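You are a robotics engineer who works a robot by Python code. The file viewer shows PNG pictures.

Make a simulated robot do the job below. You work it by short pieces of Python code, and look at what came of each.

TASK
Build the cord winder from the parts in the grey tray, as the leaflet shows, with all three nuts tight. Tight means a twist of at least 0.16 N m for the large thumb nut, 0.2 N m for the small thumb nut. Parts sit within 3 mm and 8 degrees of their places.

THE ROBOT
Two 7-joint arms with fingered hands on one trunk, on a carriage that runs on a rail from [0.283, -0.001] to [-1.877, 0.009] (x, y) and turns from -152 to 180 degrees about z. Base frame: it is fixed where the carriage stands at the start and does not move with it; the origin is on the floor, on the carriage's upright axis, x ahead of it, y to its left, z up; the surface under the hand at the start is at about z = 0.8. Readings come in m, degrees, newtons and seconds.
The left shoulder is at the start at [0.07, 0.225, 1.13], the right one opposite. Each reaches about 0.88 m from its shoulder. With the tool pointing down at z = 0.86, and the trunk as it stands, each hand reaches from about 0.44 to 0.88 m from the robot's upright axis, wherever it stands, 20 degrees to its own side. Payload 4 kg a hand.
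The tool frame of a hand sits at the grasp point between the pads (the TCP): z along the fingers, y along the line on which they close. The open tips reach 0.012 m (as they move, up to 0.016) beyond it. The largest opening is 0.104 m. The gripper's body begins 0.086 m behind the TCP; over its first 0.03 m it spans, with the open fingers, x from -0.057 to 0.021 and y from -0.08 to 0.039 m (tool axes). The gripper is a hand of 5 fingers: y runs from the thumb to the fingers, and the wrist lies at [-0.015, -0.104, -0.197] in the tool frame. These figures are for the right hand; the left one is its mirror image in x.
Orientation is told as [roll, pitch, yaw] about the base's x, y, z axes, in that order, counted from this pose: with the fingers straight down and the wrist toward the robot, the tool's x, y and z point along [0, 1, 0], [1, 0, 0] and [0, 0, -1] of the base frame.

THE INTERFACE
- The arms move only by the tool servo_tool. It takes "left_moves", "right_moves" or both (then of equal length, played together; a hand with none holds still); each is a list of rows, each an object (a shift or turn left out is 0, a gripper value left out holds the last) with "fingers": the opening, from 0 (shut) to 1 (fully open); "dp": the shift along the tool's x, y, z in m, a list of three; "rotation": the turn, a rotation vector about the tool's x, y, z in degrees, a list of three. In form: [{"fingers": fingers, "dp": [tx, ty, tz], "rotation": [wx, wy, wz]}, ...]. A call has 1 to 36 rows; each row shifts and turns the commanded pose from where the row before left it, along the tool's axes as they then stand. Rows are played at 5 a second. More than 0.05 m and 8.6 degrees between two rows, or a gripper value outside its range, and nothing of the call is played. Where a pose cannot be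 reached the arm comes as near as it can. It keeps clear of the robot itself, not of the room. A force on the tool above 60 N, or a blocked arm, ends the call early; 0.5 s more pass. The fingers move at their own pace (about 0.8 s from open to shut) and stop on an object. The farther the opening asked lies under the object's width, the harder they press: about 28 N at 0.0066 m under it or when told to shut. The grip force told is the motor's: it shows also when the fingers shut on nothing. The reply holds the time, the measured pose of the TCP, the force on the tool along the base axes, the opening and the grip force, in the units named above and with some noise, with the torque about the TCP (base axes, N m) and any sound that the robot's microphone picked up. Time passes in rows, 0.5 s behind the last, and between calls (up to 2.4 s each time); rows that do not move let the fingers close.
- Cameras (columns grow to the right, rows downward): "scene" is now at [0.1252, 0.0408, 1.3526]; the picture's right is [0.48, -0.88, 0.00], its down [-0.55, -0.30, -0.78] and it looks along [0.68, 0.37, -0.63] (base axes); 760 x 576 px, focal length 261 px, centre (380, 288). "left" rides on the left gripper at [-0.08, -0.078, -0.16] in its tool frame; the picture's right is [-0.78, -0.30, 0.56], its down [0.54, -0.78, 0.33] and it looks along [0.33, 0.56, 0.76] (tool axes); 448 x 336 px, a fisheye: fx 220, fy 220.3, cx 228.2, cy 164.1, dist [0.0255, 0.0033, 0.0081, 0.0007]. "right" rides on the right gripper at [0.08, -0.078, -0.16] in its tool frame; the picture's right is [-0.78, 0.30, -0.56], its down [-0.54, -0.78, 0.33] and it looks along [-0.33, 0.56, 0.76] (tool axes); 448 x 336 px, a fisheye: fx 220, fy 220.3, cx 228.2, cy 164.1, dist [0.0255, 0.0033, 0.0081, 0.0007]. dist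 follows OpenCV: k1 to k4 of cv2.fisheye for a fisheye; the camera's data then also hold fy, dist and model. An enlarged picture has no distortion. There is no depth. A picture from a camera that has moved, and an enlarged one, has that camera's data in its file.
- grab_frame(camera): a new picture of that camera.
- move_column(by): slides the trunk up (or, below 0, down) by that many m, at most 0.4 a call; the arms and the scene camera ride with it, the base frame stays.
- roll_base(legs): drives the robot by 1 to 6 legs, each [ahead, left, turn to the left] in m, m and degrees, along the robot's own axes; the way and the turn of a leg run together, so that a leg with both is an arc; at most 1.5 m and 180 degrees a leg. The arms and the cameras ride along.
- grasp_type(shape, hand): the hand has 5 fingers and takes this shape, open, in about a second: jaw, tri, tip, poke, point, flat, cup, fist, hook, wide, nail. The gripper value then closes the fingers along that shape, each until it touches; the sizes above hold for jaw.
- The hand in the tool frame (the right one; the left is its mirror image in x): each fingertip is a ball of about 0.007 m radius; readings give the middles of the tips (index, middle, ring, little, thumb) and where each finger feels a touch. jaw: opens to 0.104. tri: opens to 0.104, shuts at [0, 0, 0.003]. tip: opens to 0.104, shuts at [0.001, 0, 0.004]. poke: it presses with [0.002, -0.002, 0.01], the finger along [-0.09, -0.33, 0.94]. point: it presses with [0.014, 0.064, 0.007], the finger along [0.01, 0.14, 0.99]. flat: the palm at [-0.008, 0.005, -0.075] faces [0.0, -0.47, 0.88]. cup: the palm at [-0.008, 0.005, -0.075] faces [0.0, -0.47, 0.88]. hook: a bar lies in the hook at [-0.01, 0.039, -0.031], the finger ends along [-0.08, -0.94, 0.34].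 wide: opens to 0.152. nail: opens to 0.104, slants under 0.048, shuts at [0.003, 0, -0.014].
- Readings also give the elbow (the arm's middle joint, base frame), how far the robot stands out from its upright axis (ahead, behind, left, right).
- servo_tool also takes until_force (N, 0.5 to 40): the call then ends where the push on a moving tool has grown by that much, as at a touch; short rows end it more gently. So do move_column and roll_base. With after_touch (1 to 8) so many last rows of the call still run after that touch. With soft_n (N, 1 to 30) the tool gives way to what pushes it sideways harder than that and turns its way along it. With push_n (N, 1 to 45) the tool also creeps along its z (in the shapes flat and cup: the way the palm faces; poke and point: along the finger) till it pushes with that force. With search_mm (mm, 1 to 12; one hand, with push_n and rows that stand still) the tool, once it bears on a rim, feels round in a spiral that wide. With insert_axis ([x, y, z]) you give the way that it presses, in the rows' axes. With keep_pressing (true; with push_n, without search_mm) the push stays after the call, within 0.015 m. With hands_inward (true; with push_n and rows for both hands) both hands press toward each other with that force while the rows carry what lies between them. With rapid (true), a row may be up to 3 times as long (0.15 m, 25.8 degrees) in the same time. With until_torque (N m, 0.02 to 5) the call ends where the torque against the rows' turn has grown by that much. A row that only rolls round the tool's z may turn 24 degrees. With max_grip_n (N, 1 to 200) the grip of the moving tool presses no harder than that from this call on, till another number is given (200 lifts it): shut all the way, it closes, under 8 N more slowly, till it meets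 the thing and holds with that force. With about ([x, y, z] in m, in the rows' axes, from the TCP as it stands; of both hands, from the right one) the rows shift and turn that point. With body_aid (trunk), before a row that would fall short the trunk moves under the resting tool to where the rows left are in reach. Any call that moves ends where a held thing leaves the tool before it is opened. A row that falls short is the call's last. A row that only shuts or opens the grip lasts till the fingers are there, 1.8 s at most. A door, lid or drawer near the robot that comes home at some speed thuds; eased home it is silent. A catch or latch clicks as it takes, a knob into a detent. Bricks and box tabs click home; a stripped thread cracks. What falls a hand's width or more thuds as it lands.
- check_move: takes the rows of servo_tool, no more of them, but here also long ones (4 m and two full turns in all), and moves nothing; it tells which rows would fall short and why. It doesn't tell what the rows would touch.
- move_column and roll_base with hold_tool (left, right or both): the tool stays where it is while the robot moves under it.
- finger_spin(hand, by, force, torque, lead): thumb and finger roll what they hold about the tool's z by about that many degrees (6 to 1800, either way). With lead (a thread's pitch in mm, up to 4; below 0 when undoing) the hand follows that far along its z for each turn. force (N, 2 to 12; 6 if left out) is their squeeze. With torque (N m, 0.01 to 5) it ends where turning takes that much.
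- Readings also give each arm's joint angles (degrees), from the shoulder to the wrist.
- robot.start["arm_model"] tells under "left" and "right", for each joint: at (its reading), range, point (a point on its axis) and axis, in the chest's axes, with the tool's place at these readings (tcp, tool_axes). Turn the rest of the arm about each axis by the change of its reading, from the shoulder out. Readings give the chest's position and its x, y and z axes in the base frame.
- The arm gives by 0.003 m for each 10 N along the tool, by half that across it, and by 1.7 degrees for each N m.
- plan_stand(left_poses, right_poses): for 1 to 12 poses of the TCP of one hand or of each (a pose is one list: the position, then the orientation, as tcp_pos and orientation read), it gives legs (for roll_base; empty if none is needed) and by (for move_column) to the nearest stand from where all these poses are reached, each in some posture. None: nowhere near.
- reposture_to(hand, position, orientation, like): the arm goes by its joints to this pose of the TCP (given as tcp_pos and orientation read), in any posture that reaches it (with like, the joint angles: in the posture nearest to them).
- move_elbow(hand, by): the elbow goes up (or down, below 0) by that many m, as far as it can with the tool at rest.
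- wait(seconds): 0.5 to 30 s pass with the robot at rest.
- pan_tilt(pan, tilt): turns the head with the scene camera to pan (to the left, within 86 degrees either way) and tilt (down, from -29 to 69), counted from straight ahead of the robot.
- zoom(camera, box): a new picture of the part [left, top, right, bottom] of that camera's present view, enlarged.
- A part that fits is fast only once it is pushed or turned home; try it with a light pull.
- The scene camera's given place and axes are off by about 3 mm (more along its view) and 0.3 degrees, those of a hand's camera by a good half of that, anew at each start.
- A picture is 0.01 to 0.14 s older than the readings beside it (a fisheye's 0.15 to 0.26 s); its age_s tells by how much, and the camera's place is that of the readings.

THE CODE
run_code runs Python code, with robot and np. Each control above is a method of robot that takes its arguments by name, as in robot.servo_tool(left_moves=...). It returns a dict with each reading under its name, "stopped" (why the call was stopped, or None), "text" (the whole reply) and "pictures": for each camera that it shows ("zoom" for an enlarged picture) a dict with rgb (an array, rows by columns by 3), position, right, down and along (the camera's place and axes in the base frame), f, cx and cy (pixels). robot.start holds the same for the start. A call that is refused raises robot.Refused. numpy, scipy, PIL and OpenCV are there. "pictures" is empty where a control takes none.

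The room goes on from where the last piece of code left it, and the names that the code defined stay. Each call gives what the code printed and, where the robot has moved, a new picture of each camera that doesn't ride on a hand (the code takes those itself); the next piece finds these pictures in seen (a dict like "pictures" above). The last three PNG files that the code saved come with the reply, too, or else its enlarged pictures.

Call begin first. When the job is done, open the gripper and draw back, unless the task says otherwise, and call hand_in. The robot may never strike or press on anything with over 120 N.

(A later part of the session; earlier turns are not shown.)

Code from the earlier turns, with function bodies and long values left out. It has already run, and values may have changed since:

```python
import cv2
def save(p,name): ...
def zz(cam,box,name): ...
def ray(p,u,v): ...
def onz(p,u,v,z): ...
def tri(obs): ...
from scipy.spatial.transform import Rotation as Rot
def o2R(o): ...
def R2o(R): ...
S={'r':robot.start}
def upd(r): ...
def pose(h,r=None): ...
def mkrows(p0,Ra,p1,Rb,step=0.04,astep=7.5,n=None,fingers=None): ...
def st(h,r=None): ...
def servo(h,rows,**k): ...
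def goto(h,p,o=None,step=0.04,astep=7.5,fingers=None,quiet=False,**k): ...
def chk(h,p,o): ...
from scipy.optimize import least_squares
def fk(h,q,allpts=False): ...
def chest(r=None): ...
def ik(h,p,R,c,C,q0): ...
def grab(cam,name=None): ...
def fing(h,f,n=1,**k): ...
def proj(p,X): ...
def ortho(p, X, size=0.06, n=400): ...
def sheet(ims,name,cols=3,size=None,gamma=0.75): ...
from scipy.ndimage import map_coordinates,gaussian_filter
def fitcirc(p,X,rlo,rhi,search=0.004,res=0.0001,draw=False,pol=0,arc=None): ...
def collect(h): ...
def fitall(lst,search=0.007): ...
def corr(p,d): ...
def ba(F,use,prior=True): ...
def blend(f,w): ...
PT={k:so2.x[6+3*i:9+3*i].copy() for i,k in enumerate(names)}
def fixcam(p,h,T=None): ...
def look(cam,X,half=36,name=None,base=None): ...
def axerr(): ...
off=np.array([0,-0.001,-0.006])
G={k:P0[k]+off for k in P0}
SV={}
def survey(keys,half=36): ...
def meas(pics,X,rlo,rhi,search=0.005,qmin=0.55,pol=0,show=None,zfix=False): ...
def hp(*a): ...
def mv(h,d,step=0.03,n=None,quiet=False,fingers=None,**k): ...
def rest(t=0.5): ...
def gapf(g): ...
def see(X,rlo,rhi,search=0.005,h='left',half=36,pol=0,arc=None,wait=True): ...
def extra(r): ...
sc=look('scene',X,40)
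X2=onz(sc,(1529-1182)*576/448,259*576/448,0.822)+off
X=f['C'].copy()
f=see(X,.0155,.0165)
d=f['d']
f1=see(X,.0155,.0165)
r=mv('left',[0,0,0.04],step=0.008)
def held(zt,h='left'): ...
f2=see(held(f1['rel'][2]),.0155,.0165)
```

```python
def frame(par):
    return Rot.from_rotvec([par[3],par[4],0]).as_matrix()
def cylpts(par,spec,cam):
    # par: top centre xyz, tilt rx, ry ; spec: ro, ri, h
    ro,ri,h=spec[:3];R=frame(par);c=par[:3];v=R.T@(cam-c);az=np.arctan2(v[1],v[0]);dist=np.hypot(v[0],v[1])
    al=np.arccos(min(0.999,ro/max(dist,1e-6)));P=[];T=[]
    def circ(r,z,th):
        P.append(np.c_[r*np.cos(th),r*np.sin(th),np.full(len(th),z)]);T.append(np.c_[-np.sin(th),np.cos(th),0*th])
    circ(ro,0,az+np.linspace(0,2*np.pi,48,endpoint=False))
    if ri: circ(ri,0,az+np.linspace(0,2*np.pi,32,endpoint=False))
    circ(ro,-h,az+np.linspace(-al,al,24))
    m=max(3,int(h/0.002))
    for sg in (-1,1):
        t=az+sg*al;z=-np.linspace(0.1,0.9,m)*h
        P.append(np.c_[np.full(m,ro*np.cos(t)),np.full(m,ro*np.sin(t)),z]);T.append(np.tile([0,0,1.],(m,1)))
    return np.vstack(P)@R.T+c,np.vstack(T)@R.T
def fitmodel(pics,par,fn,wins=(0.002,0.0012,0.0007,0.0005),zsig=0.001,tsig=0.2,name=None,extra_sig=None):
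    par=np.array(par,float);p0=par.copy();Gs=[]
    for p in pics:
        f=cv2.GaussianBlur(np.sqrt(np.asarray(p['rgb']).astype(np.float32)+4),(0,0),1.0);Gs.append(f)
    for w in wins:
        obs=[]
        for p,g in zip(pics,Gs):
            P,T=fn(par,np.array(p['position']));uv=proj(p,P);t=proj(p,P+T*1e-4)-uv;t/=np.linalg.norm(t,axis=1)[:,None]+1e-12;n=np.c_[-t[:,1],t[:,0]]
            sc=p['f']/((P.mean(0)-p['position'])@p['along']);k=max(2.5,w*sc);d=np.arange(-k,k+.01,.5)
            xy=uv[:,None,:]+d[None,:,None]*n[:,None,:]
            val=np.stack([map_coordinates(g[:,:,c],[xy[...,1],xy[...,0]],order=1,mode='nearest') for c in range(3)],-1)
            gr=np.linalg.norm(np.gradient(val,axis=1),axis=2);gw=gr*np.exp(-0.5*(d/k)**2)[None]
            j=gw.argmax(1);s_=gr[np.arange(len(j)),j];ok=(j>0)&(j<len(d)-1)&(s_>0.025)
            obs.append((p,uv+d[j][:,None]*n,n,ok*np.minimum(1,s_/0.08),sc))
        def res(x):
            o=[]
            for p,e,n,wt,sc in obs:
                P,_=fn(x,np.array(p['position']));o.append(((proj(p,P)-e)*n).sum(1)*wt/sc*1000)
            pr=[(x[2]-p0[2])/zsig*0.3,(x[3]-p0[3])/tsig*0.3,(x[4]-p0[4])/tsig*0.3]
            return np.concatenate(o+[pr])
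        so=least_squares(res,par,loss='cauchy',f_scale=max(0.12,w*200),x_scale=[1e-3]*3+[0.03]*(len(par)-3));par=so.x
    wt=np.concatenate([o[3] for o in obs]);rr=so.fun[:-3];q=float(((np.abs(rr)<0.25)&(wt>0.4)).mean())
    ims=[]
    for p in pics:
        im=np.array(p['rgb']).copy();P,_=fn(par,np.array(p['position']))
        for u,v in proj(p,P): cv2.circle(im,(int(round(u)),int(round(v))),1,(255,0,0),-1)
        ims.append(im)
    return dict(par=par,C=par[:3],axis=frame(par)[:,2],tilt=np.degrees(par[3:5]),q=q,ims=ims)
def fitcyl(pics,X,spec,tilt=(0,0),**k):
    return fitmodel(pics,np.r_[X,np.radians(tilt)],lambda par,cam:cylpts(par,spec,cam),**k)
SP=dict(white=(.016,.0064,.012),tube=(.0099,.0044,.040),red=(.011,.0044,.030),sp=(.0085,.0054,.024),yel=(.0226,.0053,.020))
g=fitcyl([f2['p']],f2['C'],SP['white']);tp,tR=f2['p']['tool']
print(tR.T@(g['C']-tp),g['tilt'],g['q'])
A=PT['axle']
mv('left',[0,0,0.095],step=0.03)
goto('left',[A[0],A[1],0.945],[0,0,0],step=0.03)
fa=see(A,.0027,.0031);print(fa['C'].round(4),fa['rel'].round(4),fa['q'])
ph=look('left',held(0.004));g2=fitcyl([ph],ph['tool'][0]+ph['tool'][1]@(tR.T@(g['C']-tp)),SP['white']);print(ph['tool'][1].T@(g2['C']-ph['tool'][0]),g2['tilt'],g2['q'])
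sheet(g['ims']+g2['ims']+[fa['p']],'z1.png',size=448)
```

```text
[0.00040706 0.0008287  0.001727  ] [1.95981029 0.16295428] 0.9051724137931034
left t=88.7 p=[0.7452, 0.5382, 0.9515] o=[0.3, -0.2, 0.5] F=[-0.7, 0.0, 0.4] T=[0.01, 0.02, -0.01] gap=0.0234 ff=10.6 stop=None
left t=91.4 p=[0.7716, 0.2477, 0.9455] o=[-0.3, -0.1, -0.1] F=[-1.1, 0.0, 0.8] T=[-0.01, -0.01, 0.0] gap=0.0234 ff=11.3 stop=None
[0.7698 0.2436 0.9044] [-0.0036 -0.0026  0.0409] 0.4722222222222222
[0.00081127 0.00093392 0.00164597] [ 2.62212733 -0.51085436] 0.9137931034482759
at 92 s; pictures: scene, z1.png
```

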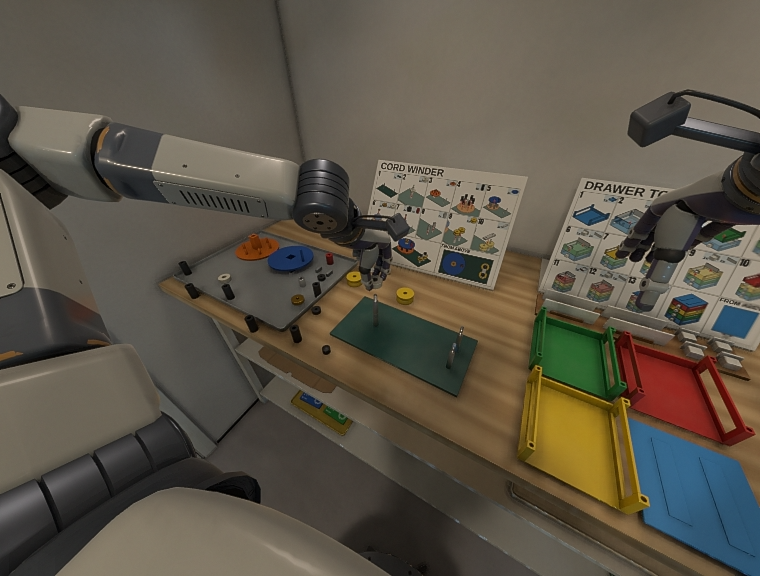

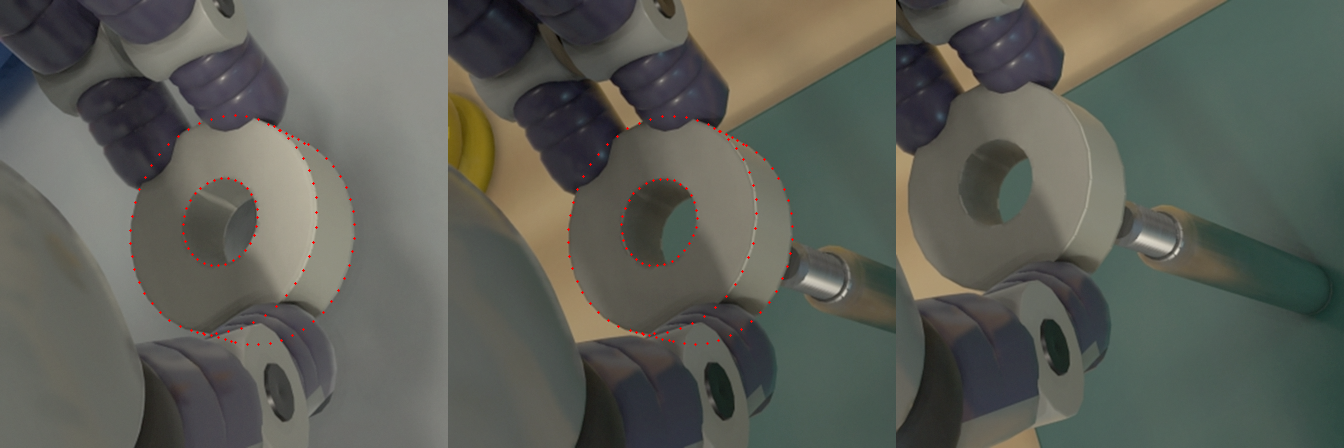

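```python
class Held: pass
HD=Held()
def sethold(g,p,spec):
    tp,tR=p['tool'];HD.top=tR.T@(g['C']-tp);HD.ax=tR.T@g['axis'];HD.spec=spec;HD.bot=HD.top-HD.ax*spec[2]
    print('held top',(HD.top*1000).round(2),'bot',(HD.bot*1000).round(2),'tilt(world)',g['tilt'].round(1),'q',round(g['q'],2))
def remeasure(h='left',half=36,**k):
    p0,R=pose(h);p=look(h,p0+R@(HD.top+HD.bot)/2,half=half);tp,tR=p['tool'];ax=tR@HD.ax
    g=fitcyl([p],tp+tR@HD.top,HD.spec,tilt=(np.degrees(-ax[1]),np.degrees(ax[0])),**k);sethold(g,p,HD.spec);return g
def levelR(yaw):
    R=o2R([0,0,yaw]);a=R@HD.ax;v=np.cross(a,[0,0,1.]);return Rot.from_rotvec(v).as_matrix()@R
def bot_err(f):
    # world vector from the held part's bottom centre to the feature
    tp,tR=f['p']['tool'];return f['C']-(tp+tR@HD.bot)
sethold(g2,ph,SP['white'])
Rl=levelR(0);print(R2o(Rl))
goto('left',A+[0,0,0.045]-Rl@HD.bot,Rl)
fa=see(A,.0027,.0031,search=0.003);e=bot_err(fa);print(fa['C'].round(4),e.round(4),fa['q'])
g=remeasure()
sheet([fa['im'],fa['p']]+g['ims'],'z1.png',size=448)
```

```text
held top [0.81 0.93 1.65] bot [ 1.41  1.01 13.63] tilt(world) [ 2.6 -0.5] q 0.91
[-2.87199134  0.37032264 -0.00928332]
left t=92.6 p=[0.7739, 0.2466, 0.9652] o=[-2.6, 0.4, 0.0] F=[-0.4, -0.2, -0.1] T=[0.0, 0.02, 0.0] gap=0.0233 ff=9.1 stop=None
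[0.7735 0.2464 0.9044] [-0.0009 -0.0005 -0.0467] 0.9166666666666666
held top [0.73 0.75 1.54] bot [ 1.46  0.88 13.52] tilt(world) [ 0.9 -0.2] q 0.91
at 93 s; pictures: scene, z1.png
```

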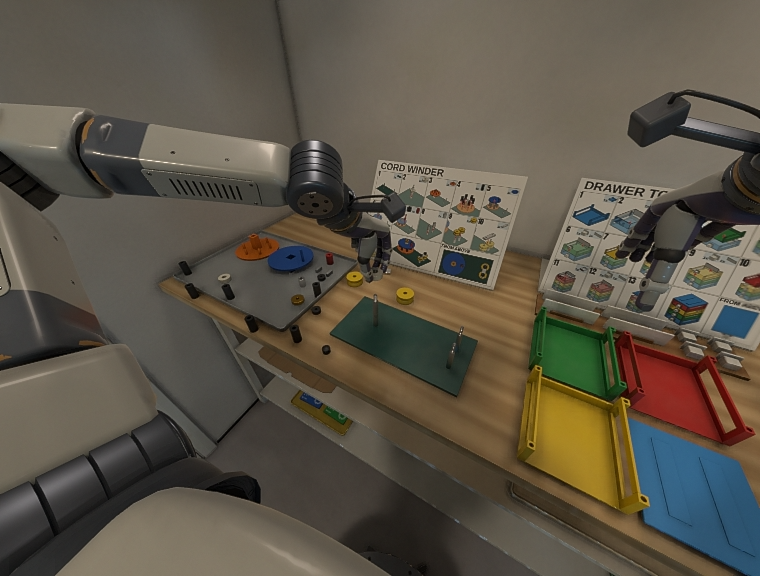

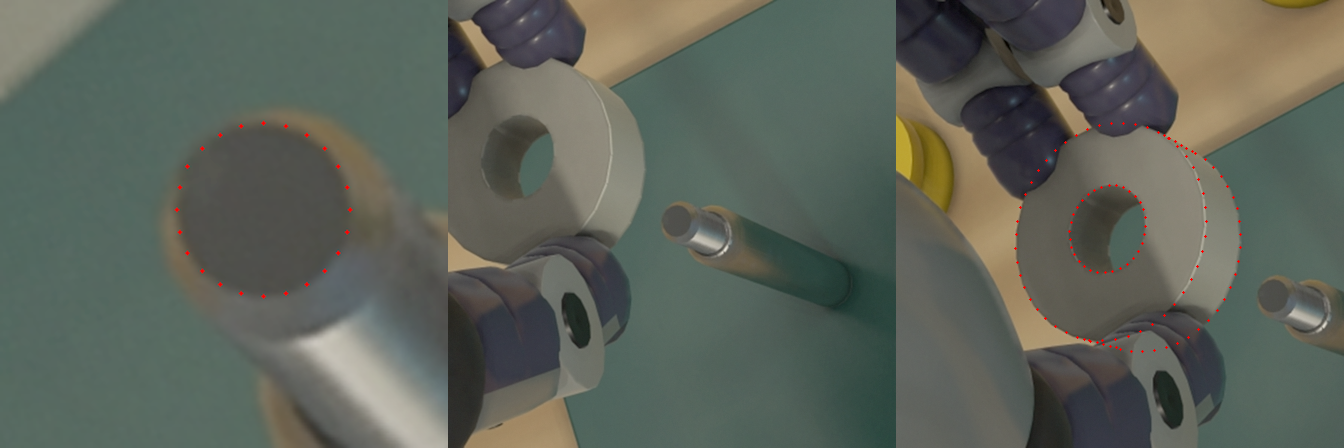

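```python
mv('left',[e[0],e[1],e[2]+0.004],step=0.015)
r=mv('left',[0,0,-0.016],step=0.002,until_force=3)
rest();p=look('left',held(0.002));g=remeasure()
p2=look('scene',held(0.01),22)
sheet([p,p2],'z1.png',size=576)
```

```text
left t=94.2 p=[0.7704, 0.246, 0.9206] o=[-2.9, 0.7, -0.1] F=[0.9, -0.8, -0.4] T=[0.04, 0.0, -0.01] gap=0.0219 ff=10.1 stop=None
left t=96.3 p=[0.7715, 0.2467, 0.9053] o=[-2.9, 0.7, -0.1] F=[0.3, -0.7, -0.1] T=[0.02, 0.03, -0.02] gap=0.0223 ff=12.1 stop=None
held top [0.7  1.26 1.91] bot [ 1.29  1.32 13.89] tilt(world) [-0.1  0.4] q 0.87
at 97 s; pictures: scene, z1.png
```

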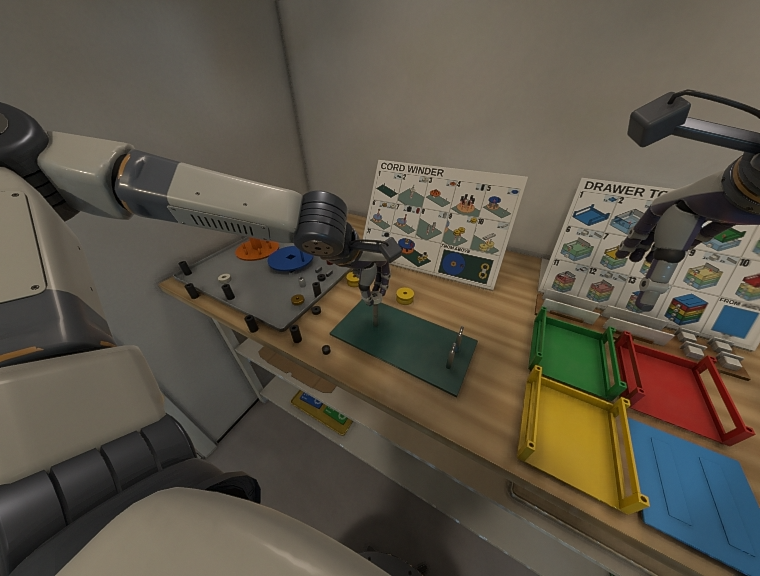

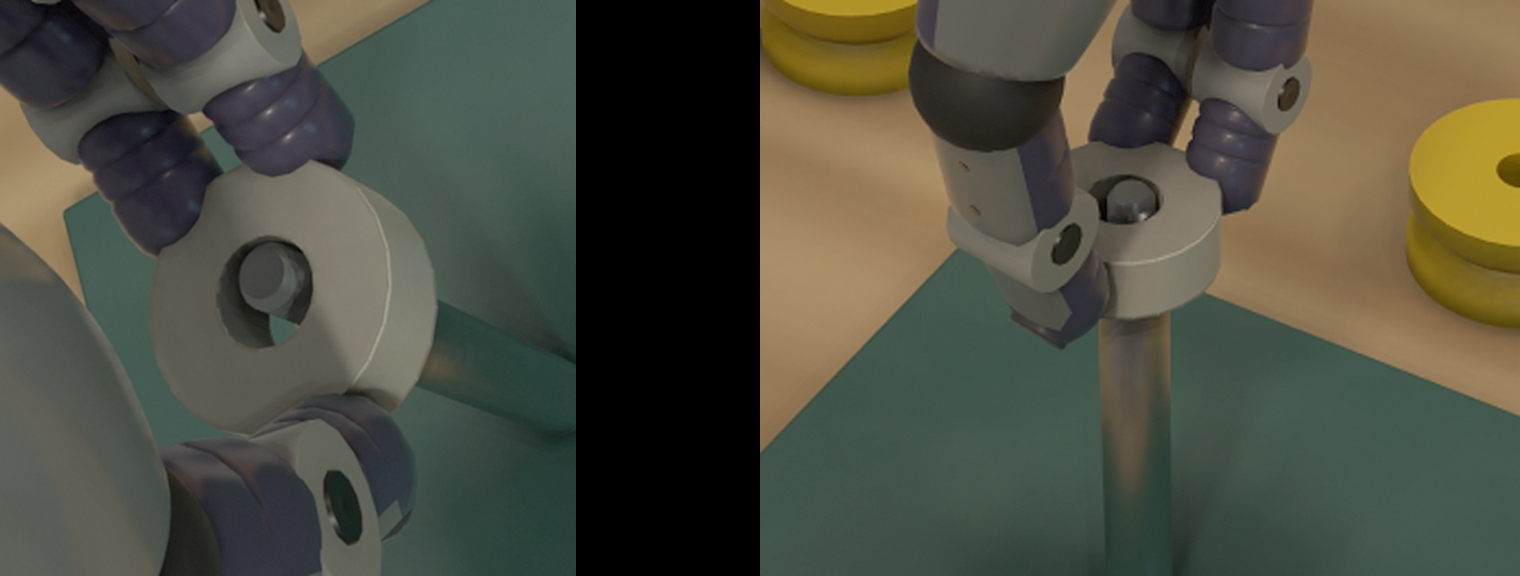

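```python
fa=see(A,.0027,.0031,search=0.003);e=bot_err(fa);print(fa['C'].round(4),e.round(4),fa['q'])
mv('left',[e[0],e[1],0])
fa=see(A,.0027,.0031,search=0.003);e=bot_err(fa);print(fa['C'].round(4),e.round(4),fa['q'])
if np.hypot(*e[:2])>0.0005: mv('left',[e[0],e[1],0])
r=mv('left',[0,0,-0.020],step=0.002,until_force=3)
rest();p=look('left',held(0.002));g=remeasure()
p2=look('scene',held(0.0),30)
sheet([p,p2],'z1.png',size=576)
```

```text
[0.7727 0.2467 0.9044] [ 0.0015 -0.0009  0.0143] 0.75
left t=98.0 p=[0.7718, 0.2465, 0.9047] o=[-2.9, 0.7, 0.0] F=[0.7, 0.5, 0.0] T=[0.0, -0.05, -0.03] gap=0.0231 ff=11.9 stop=None
[0.7739 0.2475 0.9044] [0.0005 0.0001 0.0135] 0.7638888888888888
left t=100.9 p=[0.7717, 0.2475, 0.8908] o=[-2.9, 0.7, 0.0] F=[1.3, 0.0, -0.1] T=[0.01, -0.04, 0.02] gap=0.0242 ff=12.1 stop=stopped in row 9 (left hand): the force on the tool changed by as much as was asked; the commanded pose now lies on the row's line, as far along as the tool got
held top [0.58 0.92 1.03] bot [ 1.37  1.09 13.  ] tilt(world) [ 0.9 -0.2] q 0.88
at 101 s; pictures: scene, z1.png
```

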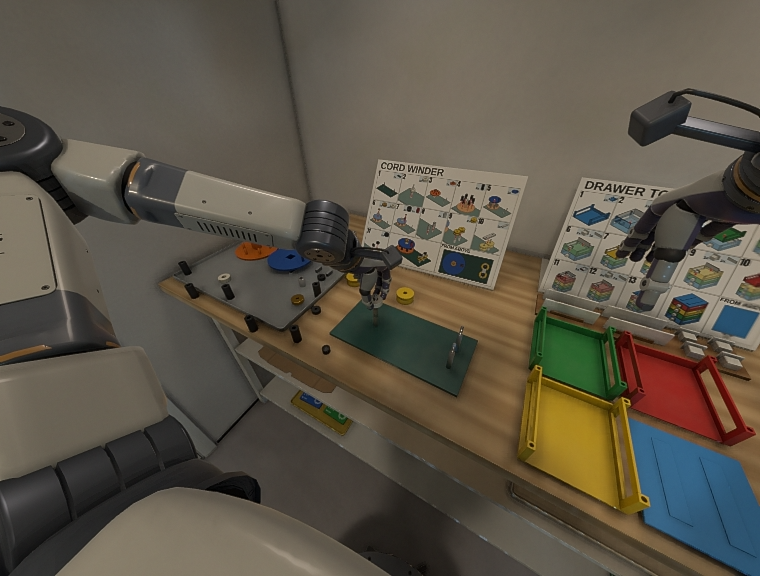

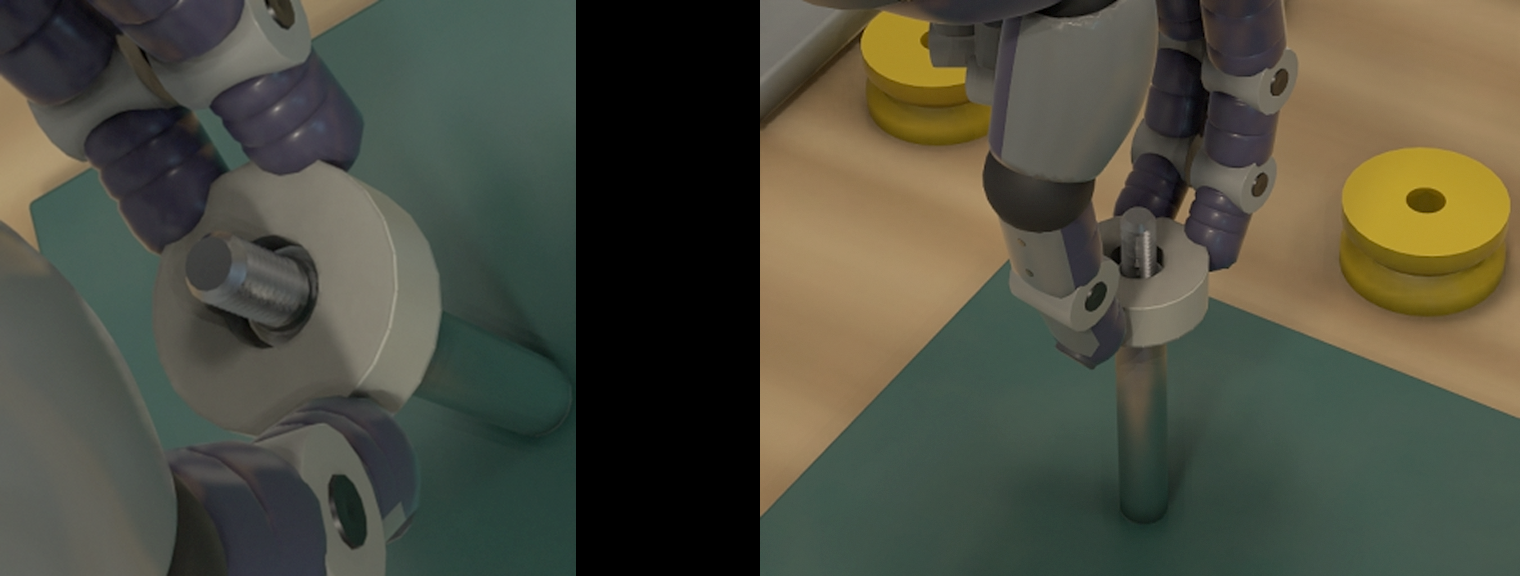

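```python
def mf(t=0.6,h='left'):
    r=rest(t);return np.array(r[h+'_mean force'])
print(mf())
r=mv('left',[0,0,-0.02],step=0.003,until_force=5);print(mf())
if not r['stopped']:
    r=mv('left',[0,0,-0.028],step=0.003,until_force=5);print(mf())
p=look('left',held(-0.02),half=60);g=remeasure()
p2=look('scene',held(-0.02),40)
sheet([p,p2],'z1.png',size=576)
```

```text
[2.15 1.05 0.22]
left t=103.8 p=[0.7716, 0.2472, 0.8712] o=[-2.9, 0.7, 0.0] F=[0.9, 1.3, -0.5] T=[0.02, -0.02, -0.01] gap=0.023 ff=12.2 stop=None
[1.2  0.75 0.52]
left t=106.8 p=[0.7714, 0.2476, 0.8434] o=[-2.8, 0.8, -0.1] F=[1.7, 2.5, 0.5] T=[0.06, 0.0, 0.01] gap=0.0226 ff=12.3 stop=None
[2.14 2.11 0.92]
held top [0.53 1.43 1.29] bot [ 1.36  1.56 13.26] tilt(world) [1.1 0. ] q 0.75
at 107 s; pictures: scene, z1.png
```

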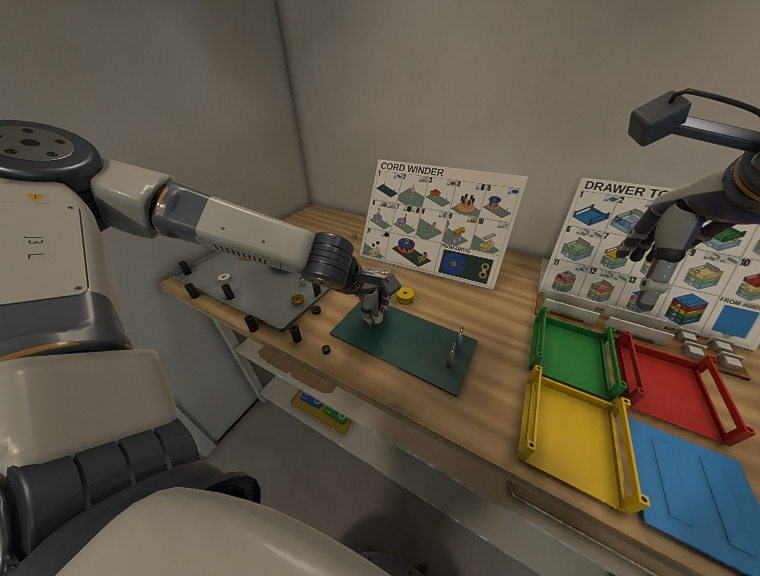

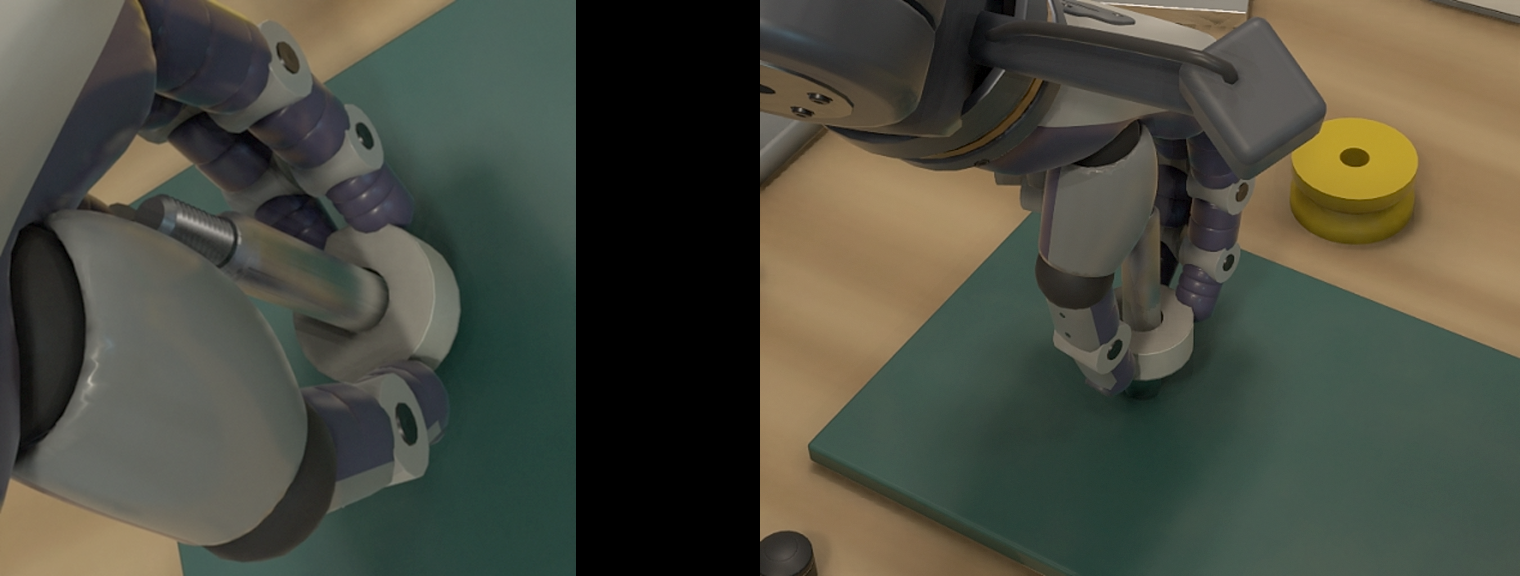

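```python
mv('left',[0.0004,0.0004,0]);print(mf())
r=mv('left',[0,0,-0.024],step=0.0015,until_force=3.5);print(mf(),r.get('left_touch'))
p=look('left',held(-0.02),half=60)
p2=look('scene',held(-0.02),40)
sheet([p,p2],'z1.png',size=576)
```

```text
left t=107.8 p=[0.7712, 0.2475, 0.8434] o=[-2.8, 0.7, -0.2] F=[0.7, 0.8, 0.5] T=[0.03, 0.0, -0.02] gap=0.0226 ff=11.4 stop=None
[1.05 1.14 0.5 ]
left t=112.5 p=[0.7722, 0.2481, 0.8223] o=[-3.0, 0.7, 0.1] F=[1.1, 0.5, 2.0] T=[-0.03, -0.02, -0.02] gap=0.0226 ff=12.6 stop=stopped in row 17 (left hand): the force on the tool changed by as much as was asked; the commanded pose now lies on the row's line, as far along as the tool got
[0.43 0.37 1.51] [[-0.0074, 0.0139, 0.0038], [0.0067, 0.0139, 0.0033], None, None, [-0.0015, -0.0149, 0.0026]]
at 113 s; pictures: scene, z1.png
```

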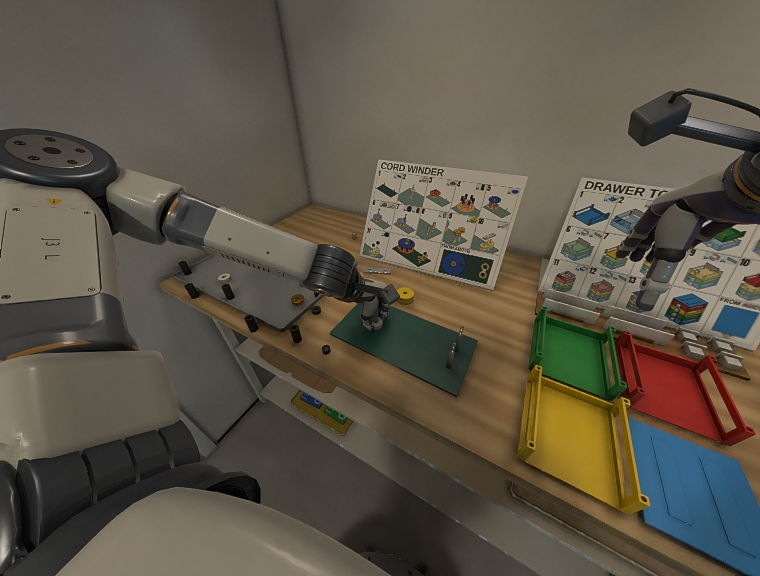

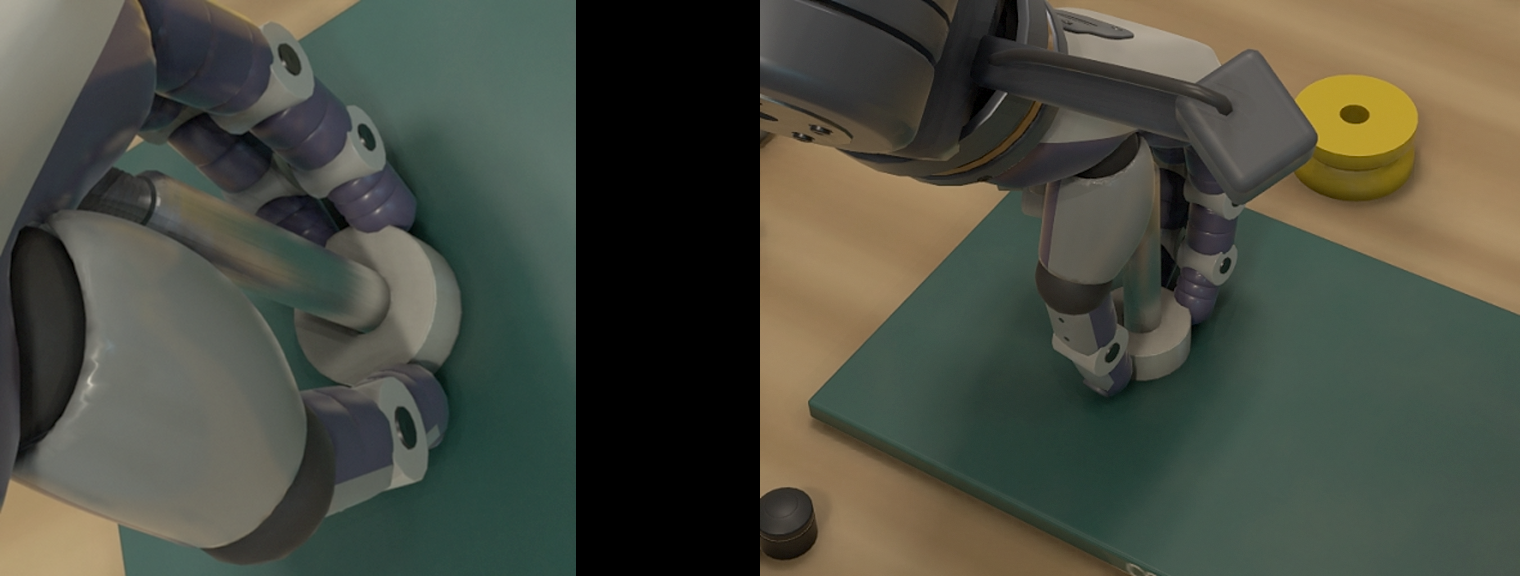

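```python
mv('left',[0,0,0.0005],quiet=True)
fing('left',gapf(0.05))
mv('left',[0,0,0.13],step=0.015)
rest();p=look('left',[A[0],A[1],0.84],half=45);sheet([p],'z1.png')
# reach study
def stand(hd,zc,x=0.2847):
    return np.array([x-0.003,-0.002,zc]),Rot.from_euler('z',hd,degrees=True).as_matrix()
q0=np.array([0,90,20,40,90,-60,28.])
def study(P,cands):
    for hd,zc,o in cands:
        c,C=stand(hd,zc);R=o2R(o);q,e=ik('left',np.array(P),R,c,C,q0)
        _,_,pts=fk('left',q,True)
        print(hd,zc,o,'err',round(e,1),'q',q.round(0),'elbow',(C@pts[3]+c).round(3),'wrist',(C@pts[5]+c).round(3))
study([0.889,0.774,0.85],[(hd,zc,[0,0,y]) for hd in (-30,-20,-10,0) for zc in (1.05,) for y in (0,45,60)])
study([0.889,0.774,0.85],[(-20,1.05,[0,pt,y]) for pt in (-5,-10,-15) for y in (45,60)])
```

```text
left t=117.4 p=[0.7718, 0.2444, 0.9517] o=[-3.0, 0.7, 0.1] F=[-0.3, 0.6, -0.2] T=[-0.01, 0.02, 0.02] gap=0.05 ff=0.0 stop=None
-30 1.05 [0, 0, 0] err 23.8 q [-40.  85. 106.   7.  57. -64. -66.] elbow [0.615 0.459 1.044] wrist [0.765 0.742 1.038]
-30 1.05 [0, 0, 45] err 0.0 q [-34.  80.  80.  24.  48. -62.  -5.] elbow [0.607 0.461 1.014] wrist [0.805 0.711 1.047]
-30 1.05 [0, 0, 60] err 0.0 q [-32.  79.  73.  30.  39. -64.  18.] elbow [0.605 0.46  1.005] wrist [0.824 0.691 1.047]
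-20 1.05 [0, 0, 0] err 19.5 q [ 69.  81. -25.   7.  76. -63. -62.] elbow [0.601 0.477 1.045] wrist [0.766 0.751 1.04 ]
-20 1.05 [0, 0, 45] err 0.0 q [ 24.  84.  -3.  30.  65. -59.   6.] elbow [0.572 0.491 1.024] wrist [0.805 0.711 1.047]
-20 1.05 [0, 0, 60] err 0.0 q [-32.  96.  12.  33.  91. -51.  32.] elbow [0.576 0.49  1.075] wrist [0.824 0.691 1.047]
-10 1.05 [0, 0, 0] err 19.7 q [ 80.  67. -26.   7.  66. -62. -59.] elbow [0.583 0.488 1.044] wrist [0.764 0.752 1.039]
-10 1.05 [0, 0, 45] err 0.0 q [ 65.  67. -18.  26.  39. -63.   4.] elbow [0.576 0.489 1.008] wrist [0.805 0.711 1.047]
-10 1.05 [0, 0, 60] err 0.0 q [ 65.  65. -21.  28.  30. -66.  24.] elbow [0.582 0.484 1.004] wrist [0.824 0.691 1.047]
0 1.05 [0, 0, 0] err 24.5 q [ 84.  54. -39.   7.  74. -58. -56.] elbow [0.561 0.492 1.043] wrist [0.758 0.745 1.035]
0 1.05 [0, 0, 45] err 2.2 q [ 85.  49. -33.   7.  36. -55.   0.] elbow [0.583 0.473 1.048] wrist [0.802 0.707 1.045]
0 1.05 [0, 0, 60] err 1.8 q [ 86.  47. -37.   7.  27. -57.  21.] elbow [0.594 0.463 1.048] wrist [0.821 0.689 1.046]
-20 1.05 [0, -5, 45] err 0.0 q [-17.  81.  39.  41.  59. -56.  12.] elbow [0.542 0.502 1.004] wrist [0.793 0.699 1.037]
-20 1.05 [0, -5, 60] err 0.0 q [-16.  83.  30.  44.  52. -59.  36.] elbow [0.548 0.501 1.015] wrist [0.815 0.676 1.037]
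-20 1.05 [0, -10, 45] err 0.0 q [-22.  75.  50.  49.  50. -55.  15.] elbow [0.524 0.503 0.978] wrist [0.781 0.688 1.026]
-20 1.05 [0, -10, 60] err 0.0 q [-20.  78.  41.  51.  40. -59.  39.] elbow [0.532 0.503 0.988] wrist [0.807 0.663 1.026]
-20 1.05 [0, -15, 45] err 0.0 q [-25.  71.  55.  56.  45. -52.  18.] elbow [0.508 0.503 0.958] wrist [0.771 0.677 1.013]
-20 1.05 [0, -15, 60] err 0.0 q [-23.  73.  46.  57.  32. -58.  42.] elbow [0.519 0.502 0.968] wrist [0.8   0.65  1.013]
at 118 s; pictures: scene, z1.png
```

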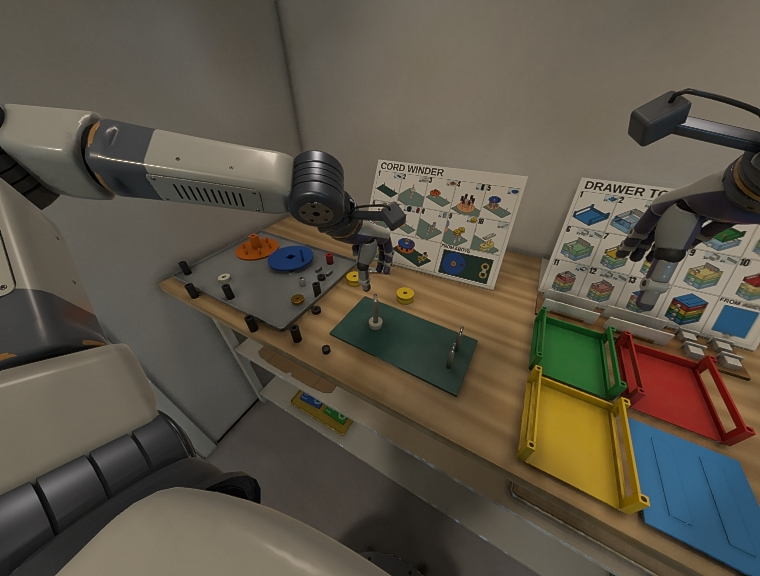

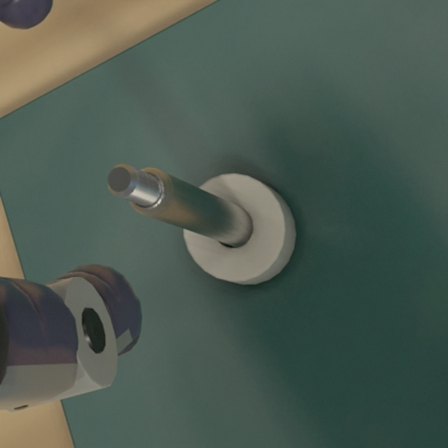

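```python
goto('left',[0.70,0.58,0.98],[0,0,60])
r=upd(robot.roll_base(legs=[[0,0,-20]]));print(st('left'),st('right'),r['robot x, y, heading'],r['chest position'],r['stands out'])
def RT(yaw,lean=0,az=0):
    # lean: fingers point 'lean' degrees off vertical toward azimuth az
    a=np.radians(az);ax=np.array([np.sin(a),-np.cos(a),0])
    return Rot.from_rotvec(ax*np.radians(lean)).as_matrix()@o2R([0,0,yaw])
print(RT(90,12,0).round(2))
G['orange']=np.array([0.889,0.774,0.858]);SV['orange']=[]
for p_,R_ in [([0.80,0.68,0.95],RT(60)),([0.84,0.75,0.94],RT(90,12,0))]:
    r=goto('left',p_,R_);print(r['left_elbow'],r['left_joint angles'],r['stands out'])
    rest();SV['orange'].append(look('left',G['orange']-[0,0,0.03],half=62))
b=grab('left')
sheet(SV['orange']+[b],'z1.png',size=448)
print(chk('left',[0.889,0.774,0.85],R2o(RT(90,12,0)))['text'])
```

```text
left t=120.2 p=[0.7007, 0.5803, 0.9802] o=[-0.1, 0.0, 59.6] F=[-1.1, -0.6, 0.5] T=[0.02, -0.03, 0.02] gap=0.05 ff=0.0 stop=None
left t=121.8 p=[0.8751, 0.4001, 0.98] o=[0.0, -0.2, 39.3] F=[-0.3, 0.1, 0.4] T=[-0.02, 0.03, 0.02] gap=0.05 ff=0.1 stop=None right t=121.8 p=[0.7259, -0.2923, 1.0673] o=[0.0, 0.0, -20.2] F=[0.8, 0.8, 0.4] T=[0.01, 0.01, 0.01] gap=0.1035 ff=0.1 stop=None [0.2839, -0.0007, -20.2] [0.2832, -0.0013, 1.0465] [0.593, 2.278, 0.648, 0.933]
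[[-0.98  0.    0.21]
 [ 0.    1.    0.  ]
 [-0.21  0.   -0.98]]
left t=123.9 p=[0.799, 0.6803, 0.9507] o=[0.1, 0.2, 60.0] F=[-0.2, -0.4, -0.2] T=[-0.02, -0.03, -0.02] gap=0.05 ff=0.1 stop=None
[0.5268, 0.4898, 0.9308] [-8.9, 66.9, 67.3, 81.7, 23.7, -103.4, 24.7] [0.594, 2.278, 0.887, 0.934]
left t=125.9 p=[0.8417, 0.7503, 0.9393] o=[-12.2, 0.0, 90.1] F=[0.6, -0.1, -0.7] T=[0.01, -0.04, -0.01] gap=0.05 ff=0.1 stop=None
[0.5502, 0.4934, 0.9725] [-2.0, 74.6, 52.9, 61.0, 19.5, -91.9, 56.4] [0.594, 2.278, 0.957, 0.933]
every row is in reach
left fingertips at the last pose, as now bent (base frame): [[0.897, 0.805, 0.847], [0.881, 0.806, 0.844], [0.853, 0.767, 0.898], [0.841, 0.766, 0.903], [0.889, 0.741, 0.847]]
at 126 s; pictures: scene, z1.png
```

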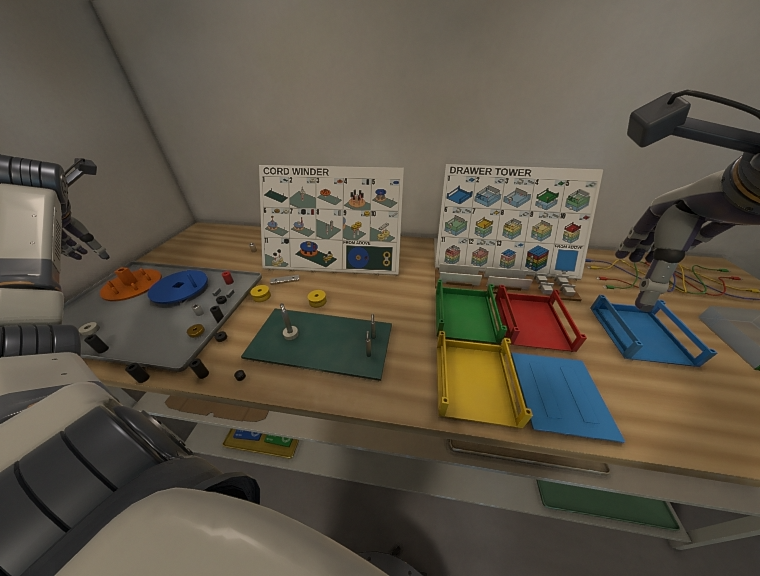

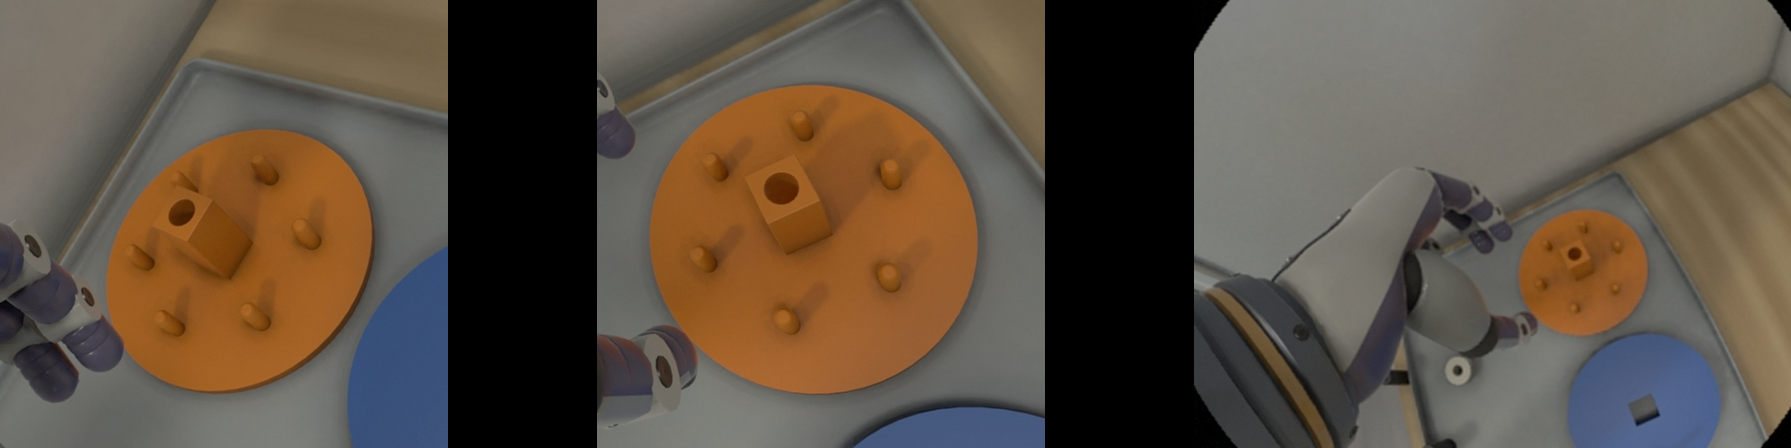

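```python
upd(robot.pan_tilt(pan=50,tilt=42))
Xo,fs=meas(SV['orange'],G['orange'],.006,.0068,show='hub',search=0.006)
Xd,fd=meas(SV['orange'],[Xo[0],Xo[1],0.8105],.0695,.0705,show='disc',search=0.004)
sheet([ortho(SV['orange'][1],Xo,0.05,500),ortho(SV['orange'][1],Xd,0.15,500),ortho(SV['orange'][0],Xd+[0,0,.016],0.15,500)],'z1.png')
```

```text
hub [0.8891 0.7766 0.8555] r [6.6  6.64] q [1. 1.] err [0.3 0.3]
disc [0.8892 0.7768 0.8079] r [70.41 70.4 ] q [0.88 0.97] err [0.3 0.3]
at 128 s; pictures: scene, z1.png
```

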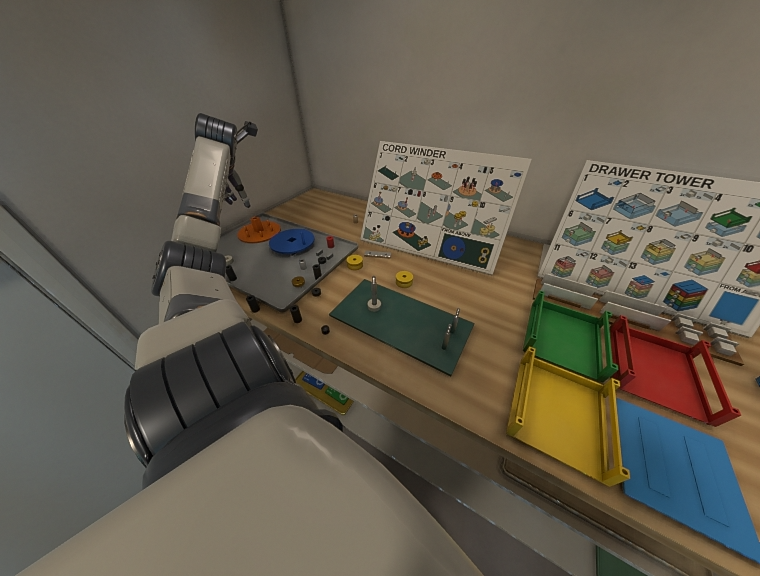

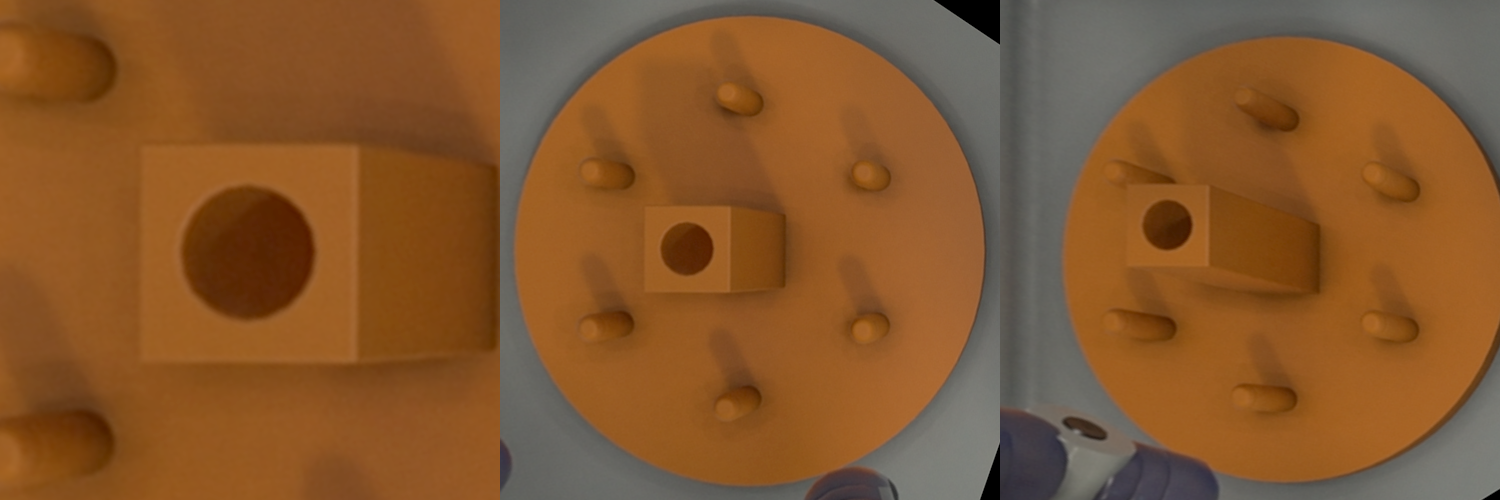

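```python
PT['orange']=np.array([0.8891,0.7766,0.856])
Rg=RT(90,10,0);GP=np.array([0.0003,0,0.0035])
fing('left',gapf(0.042))
tg=PT['orange']+[0,0,-0.014]
r=goto('left',tg+[0,0,0.05]-Rg@GP,Rg,step=0.02);print(r['left_joint angles'])
def gerr(f,dz,GP=GP):
    tp,tR=f['p']['tool'];return f['C']+[0,0,dz]-(tp+tR@GP)
f=see(PT['orange'],.0063,.0068);e=gerr(f,-0.014);print(f['C'].round(4),e.round(4),f['q'])
assert f['q']>0.8 and np.hypot(*e[:2])<0.006
mv('left',[e[0],e[1],e[2]+0.022],step=0.01)
f=see(PT['orange'],.0063,.0068);e=gerr(f,-0.014);print(f['C'].round(4),e.round(4),f['q'])
assert f['q']>0.8 and np.hypot(*e[:2])<0.004
r=mv('left',e,step=0.004,until_force=4);print(r['left_joint angles'])
f=see(PT['orange'],.0063,.0068);e=gerr(f,-0.014);print(f['C'].round(4),e.round(4),f['q'],S['r']['left_fingertips'])
sheet([f['p'],look('scene',tg,30)],'z1.png',size=576)
```

```text
left t=130.3 p=[0.8882, 0.7759, 0.895] o=[-9.6, 0.1, 90.1] F=[-0.1, -0.1, -0.6] T=[-0.03, 0.01, -0.01] gap=0.0428 ff=0.0 stop=None
[-21.6, 97.3, 10.7, 36.7, 73.2, -63.9, 69.5]
[0.8886 0.7765 0.856 ] [ 0.0004  0.0009 -0.049 ] 0.8472222222222222
left t=131.8 p=[0.8889, 0.7765, 0.867] o=[-9.5, 0.1, 90.0] F=[-0.6, -1.0, 0.6] T=[0.03, 0.03, -0.01] gap=0.0428 ff=0.0 stop=None
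[0.8888 0.7763 0.856 ] [-0.0001  0.0004 -0.0226] 0.8888888888888888
left t=134.1 p=[0.8899, 0.7782, 0.8453] o=[-9.5, 0.1, 90.1] F=[0.1, 0.1, 0.4] T=[0.01, -0.02, -0.01] gap=0.0428 ff=0.1 stop=None
[-38.5, 97.8, 13.4, 35.0, 83.4, -56.0, 72.0]
[0.889  0.7766 0.856 ] [-0.0014 -0.0016  0.0004] 0.7638888888888888 [[-0.0092, 0.0275, 0.0041], [0.0087, 0.0284, 0.0041], [0.0253, -0.0072, -0.0553], [0.0363, -0.008, -0.0628], [0.0002, -0.0297, 0.0032]]
at 135 s; pictures: scene, z1.png
```

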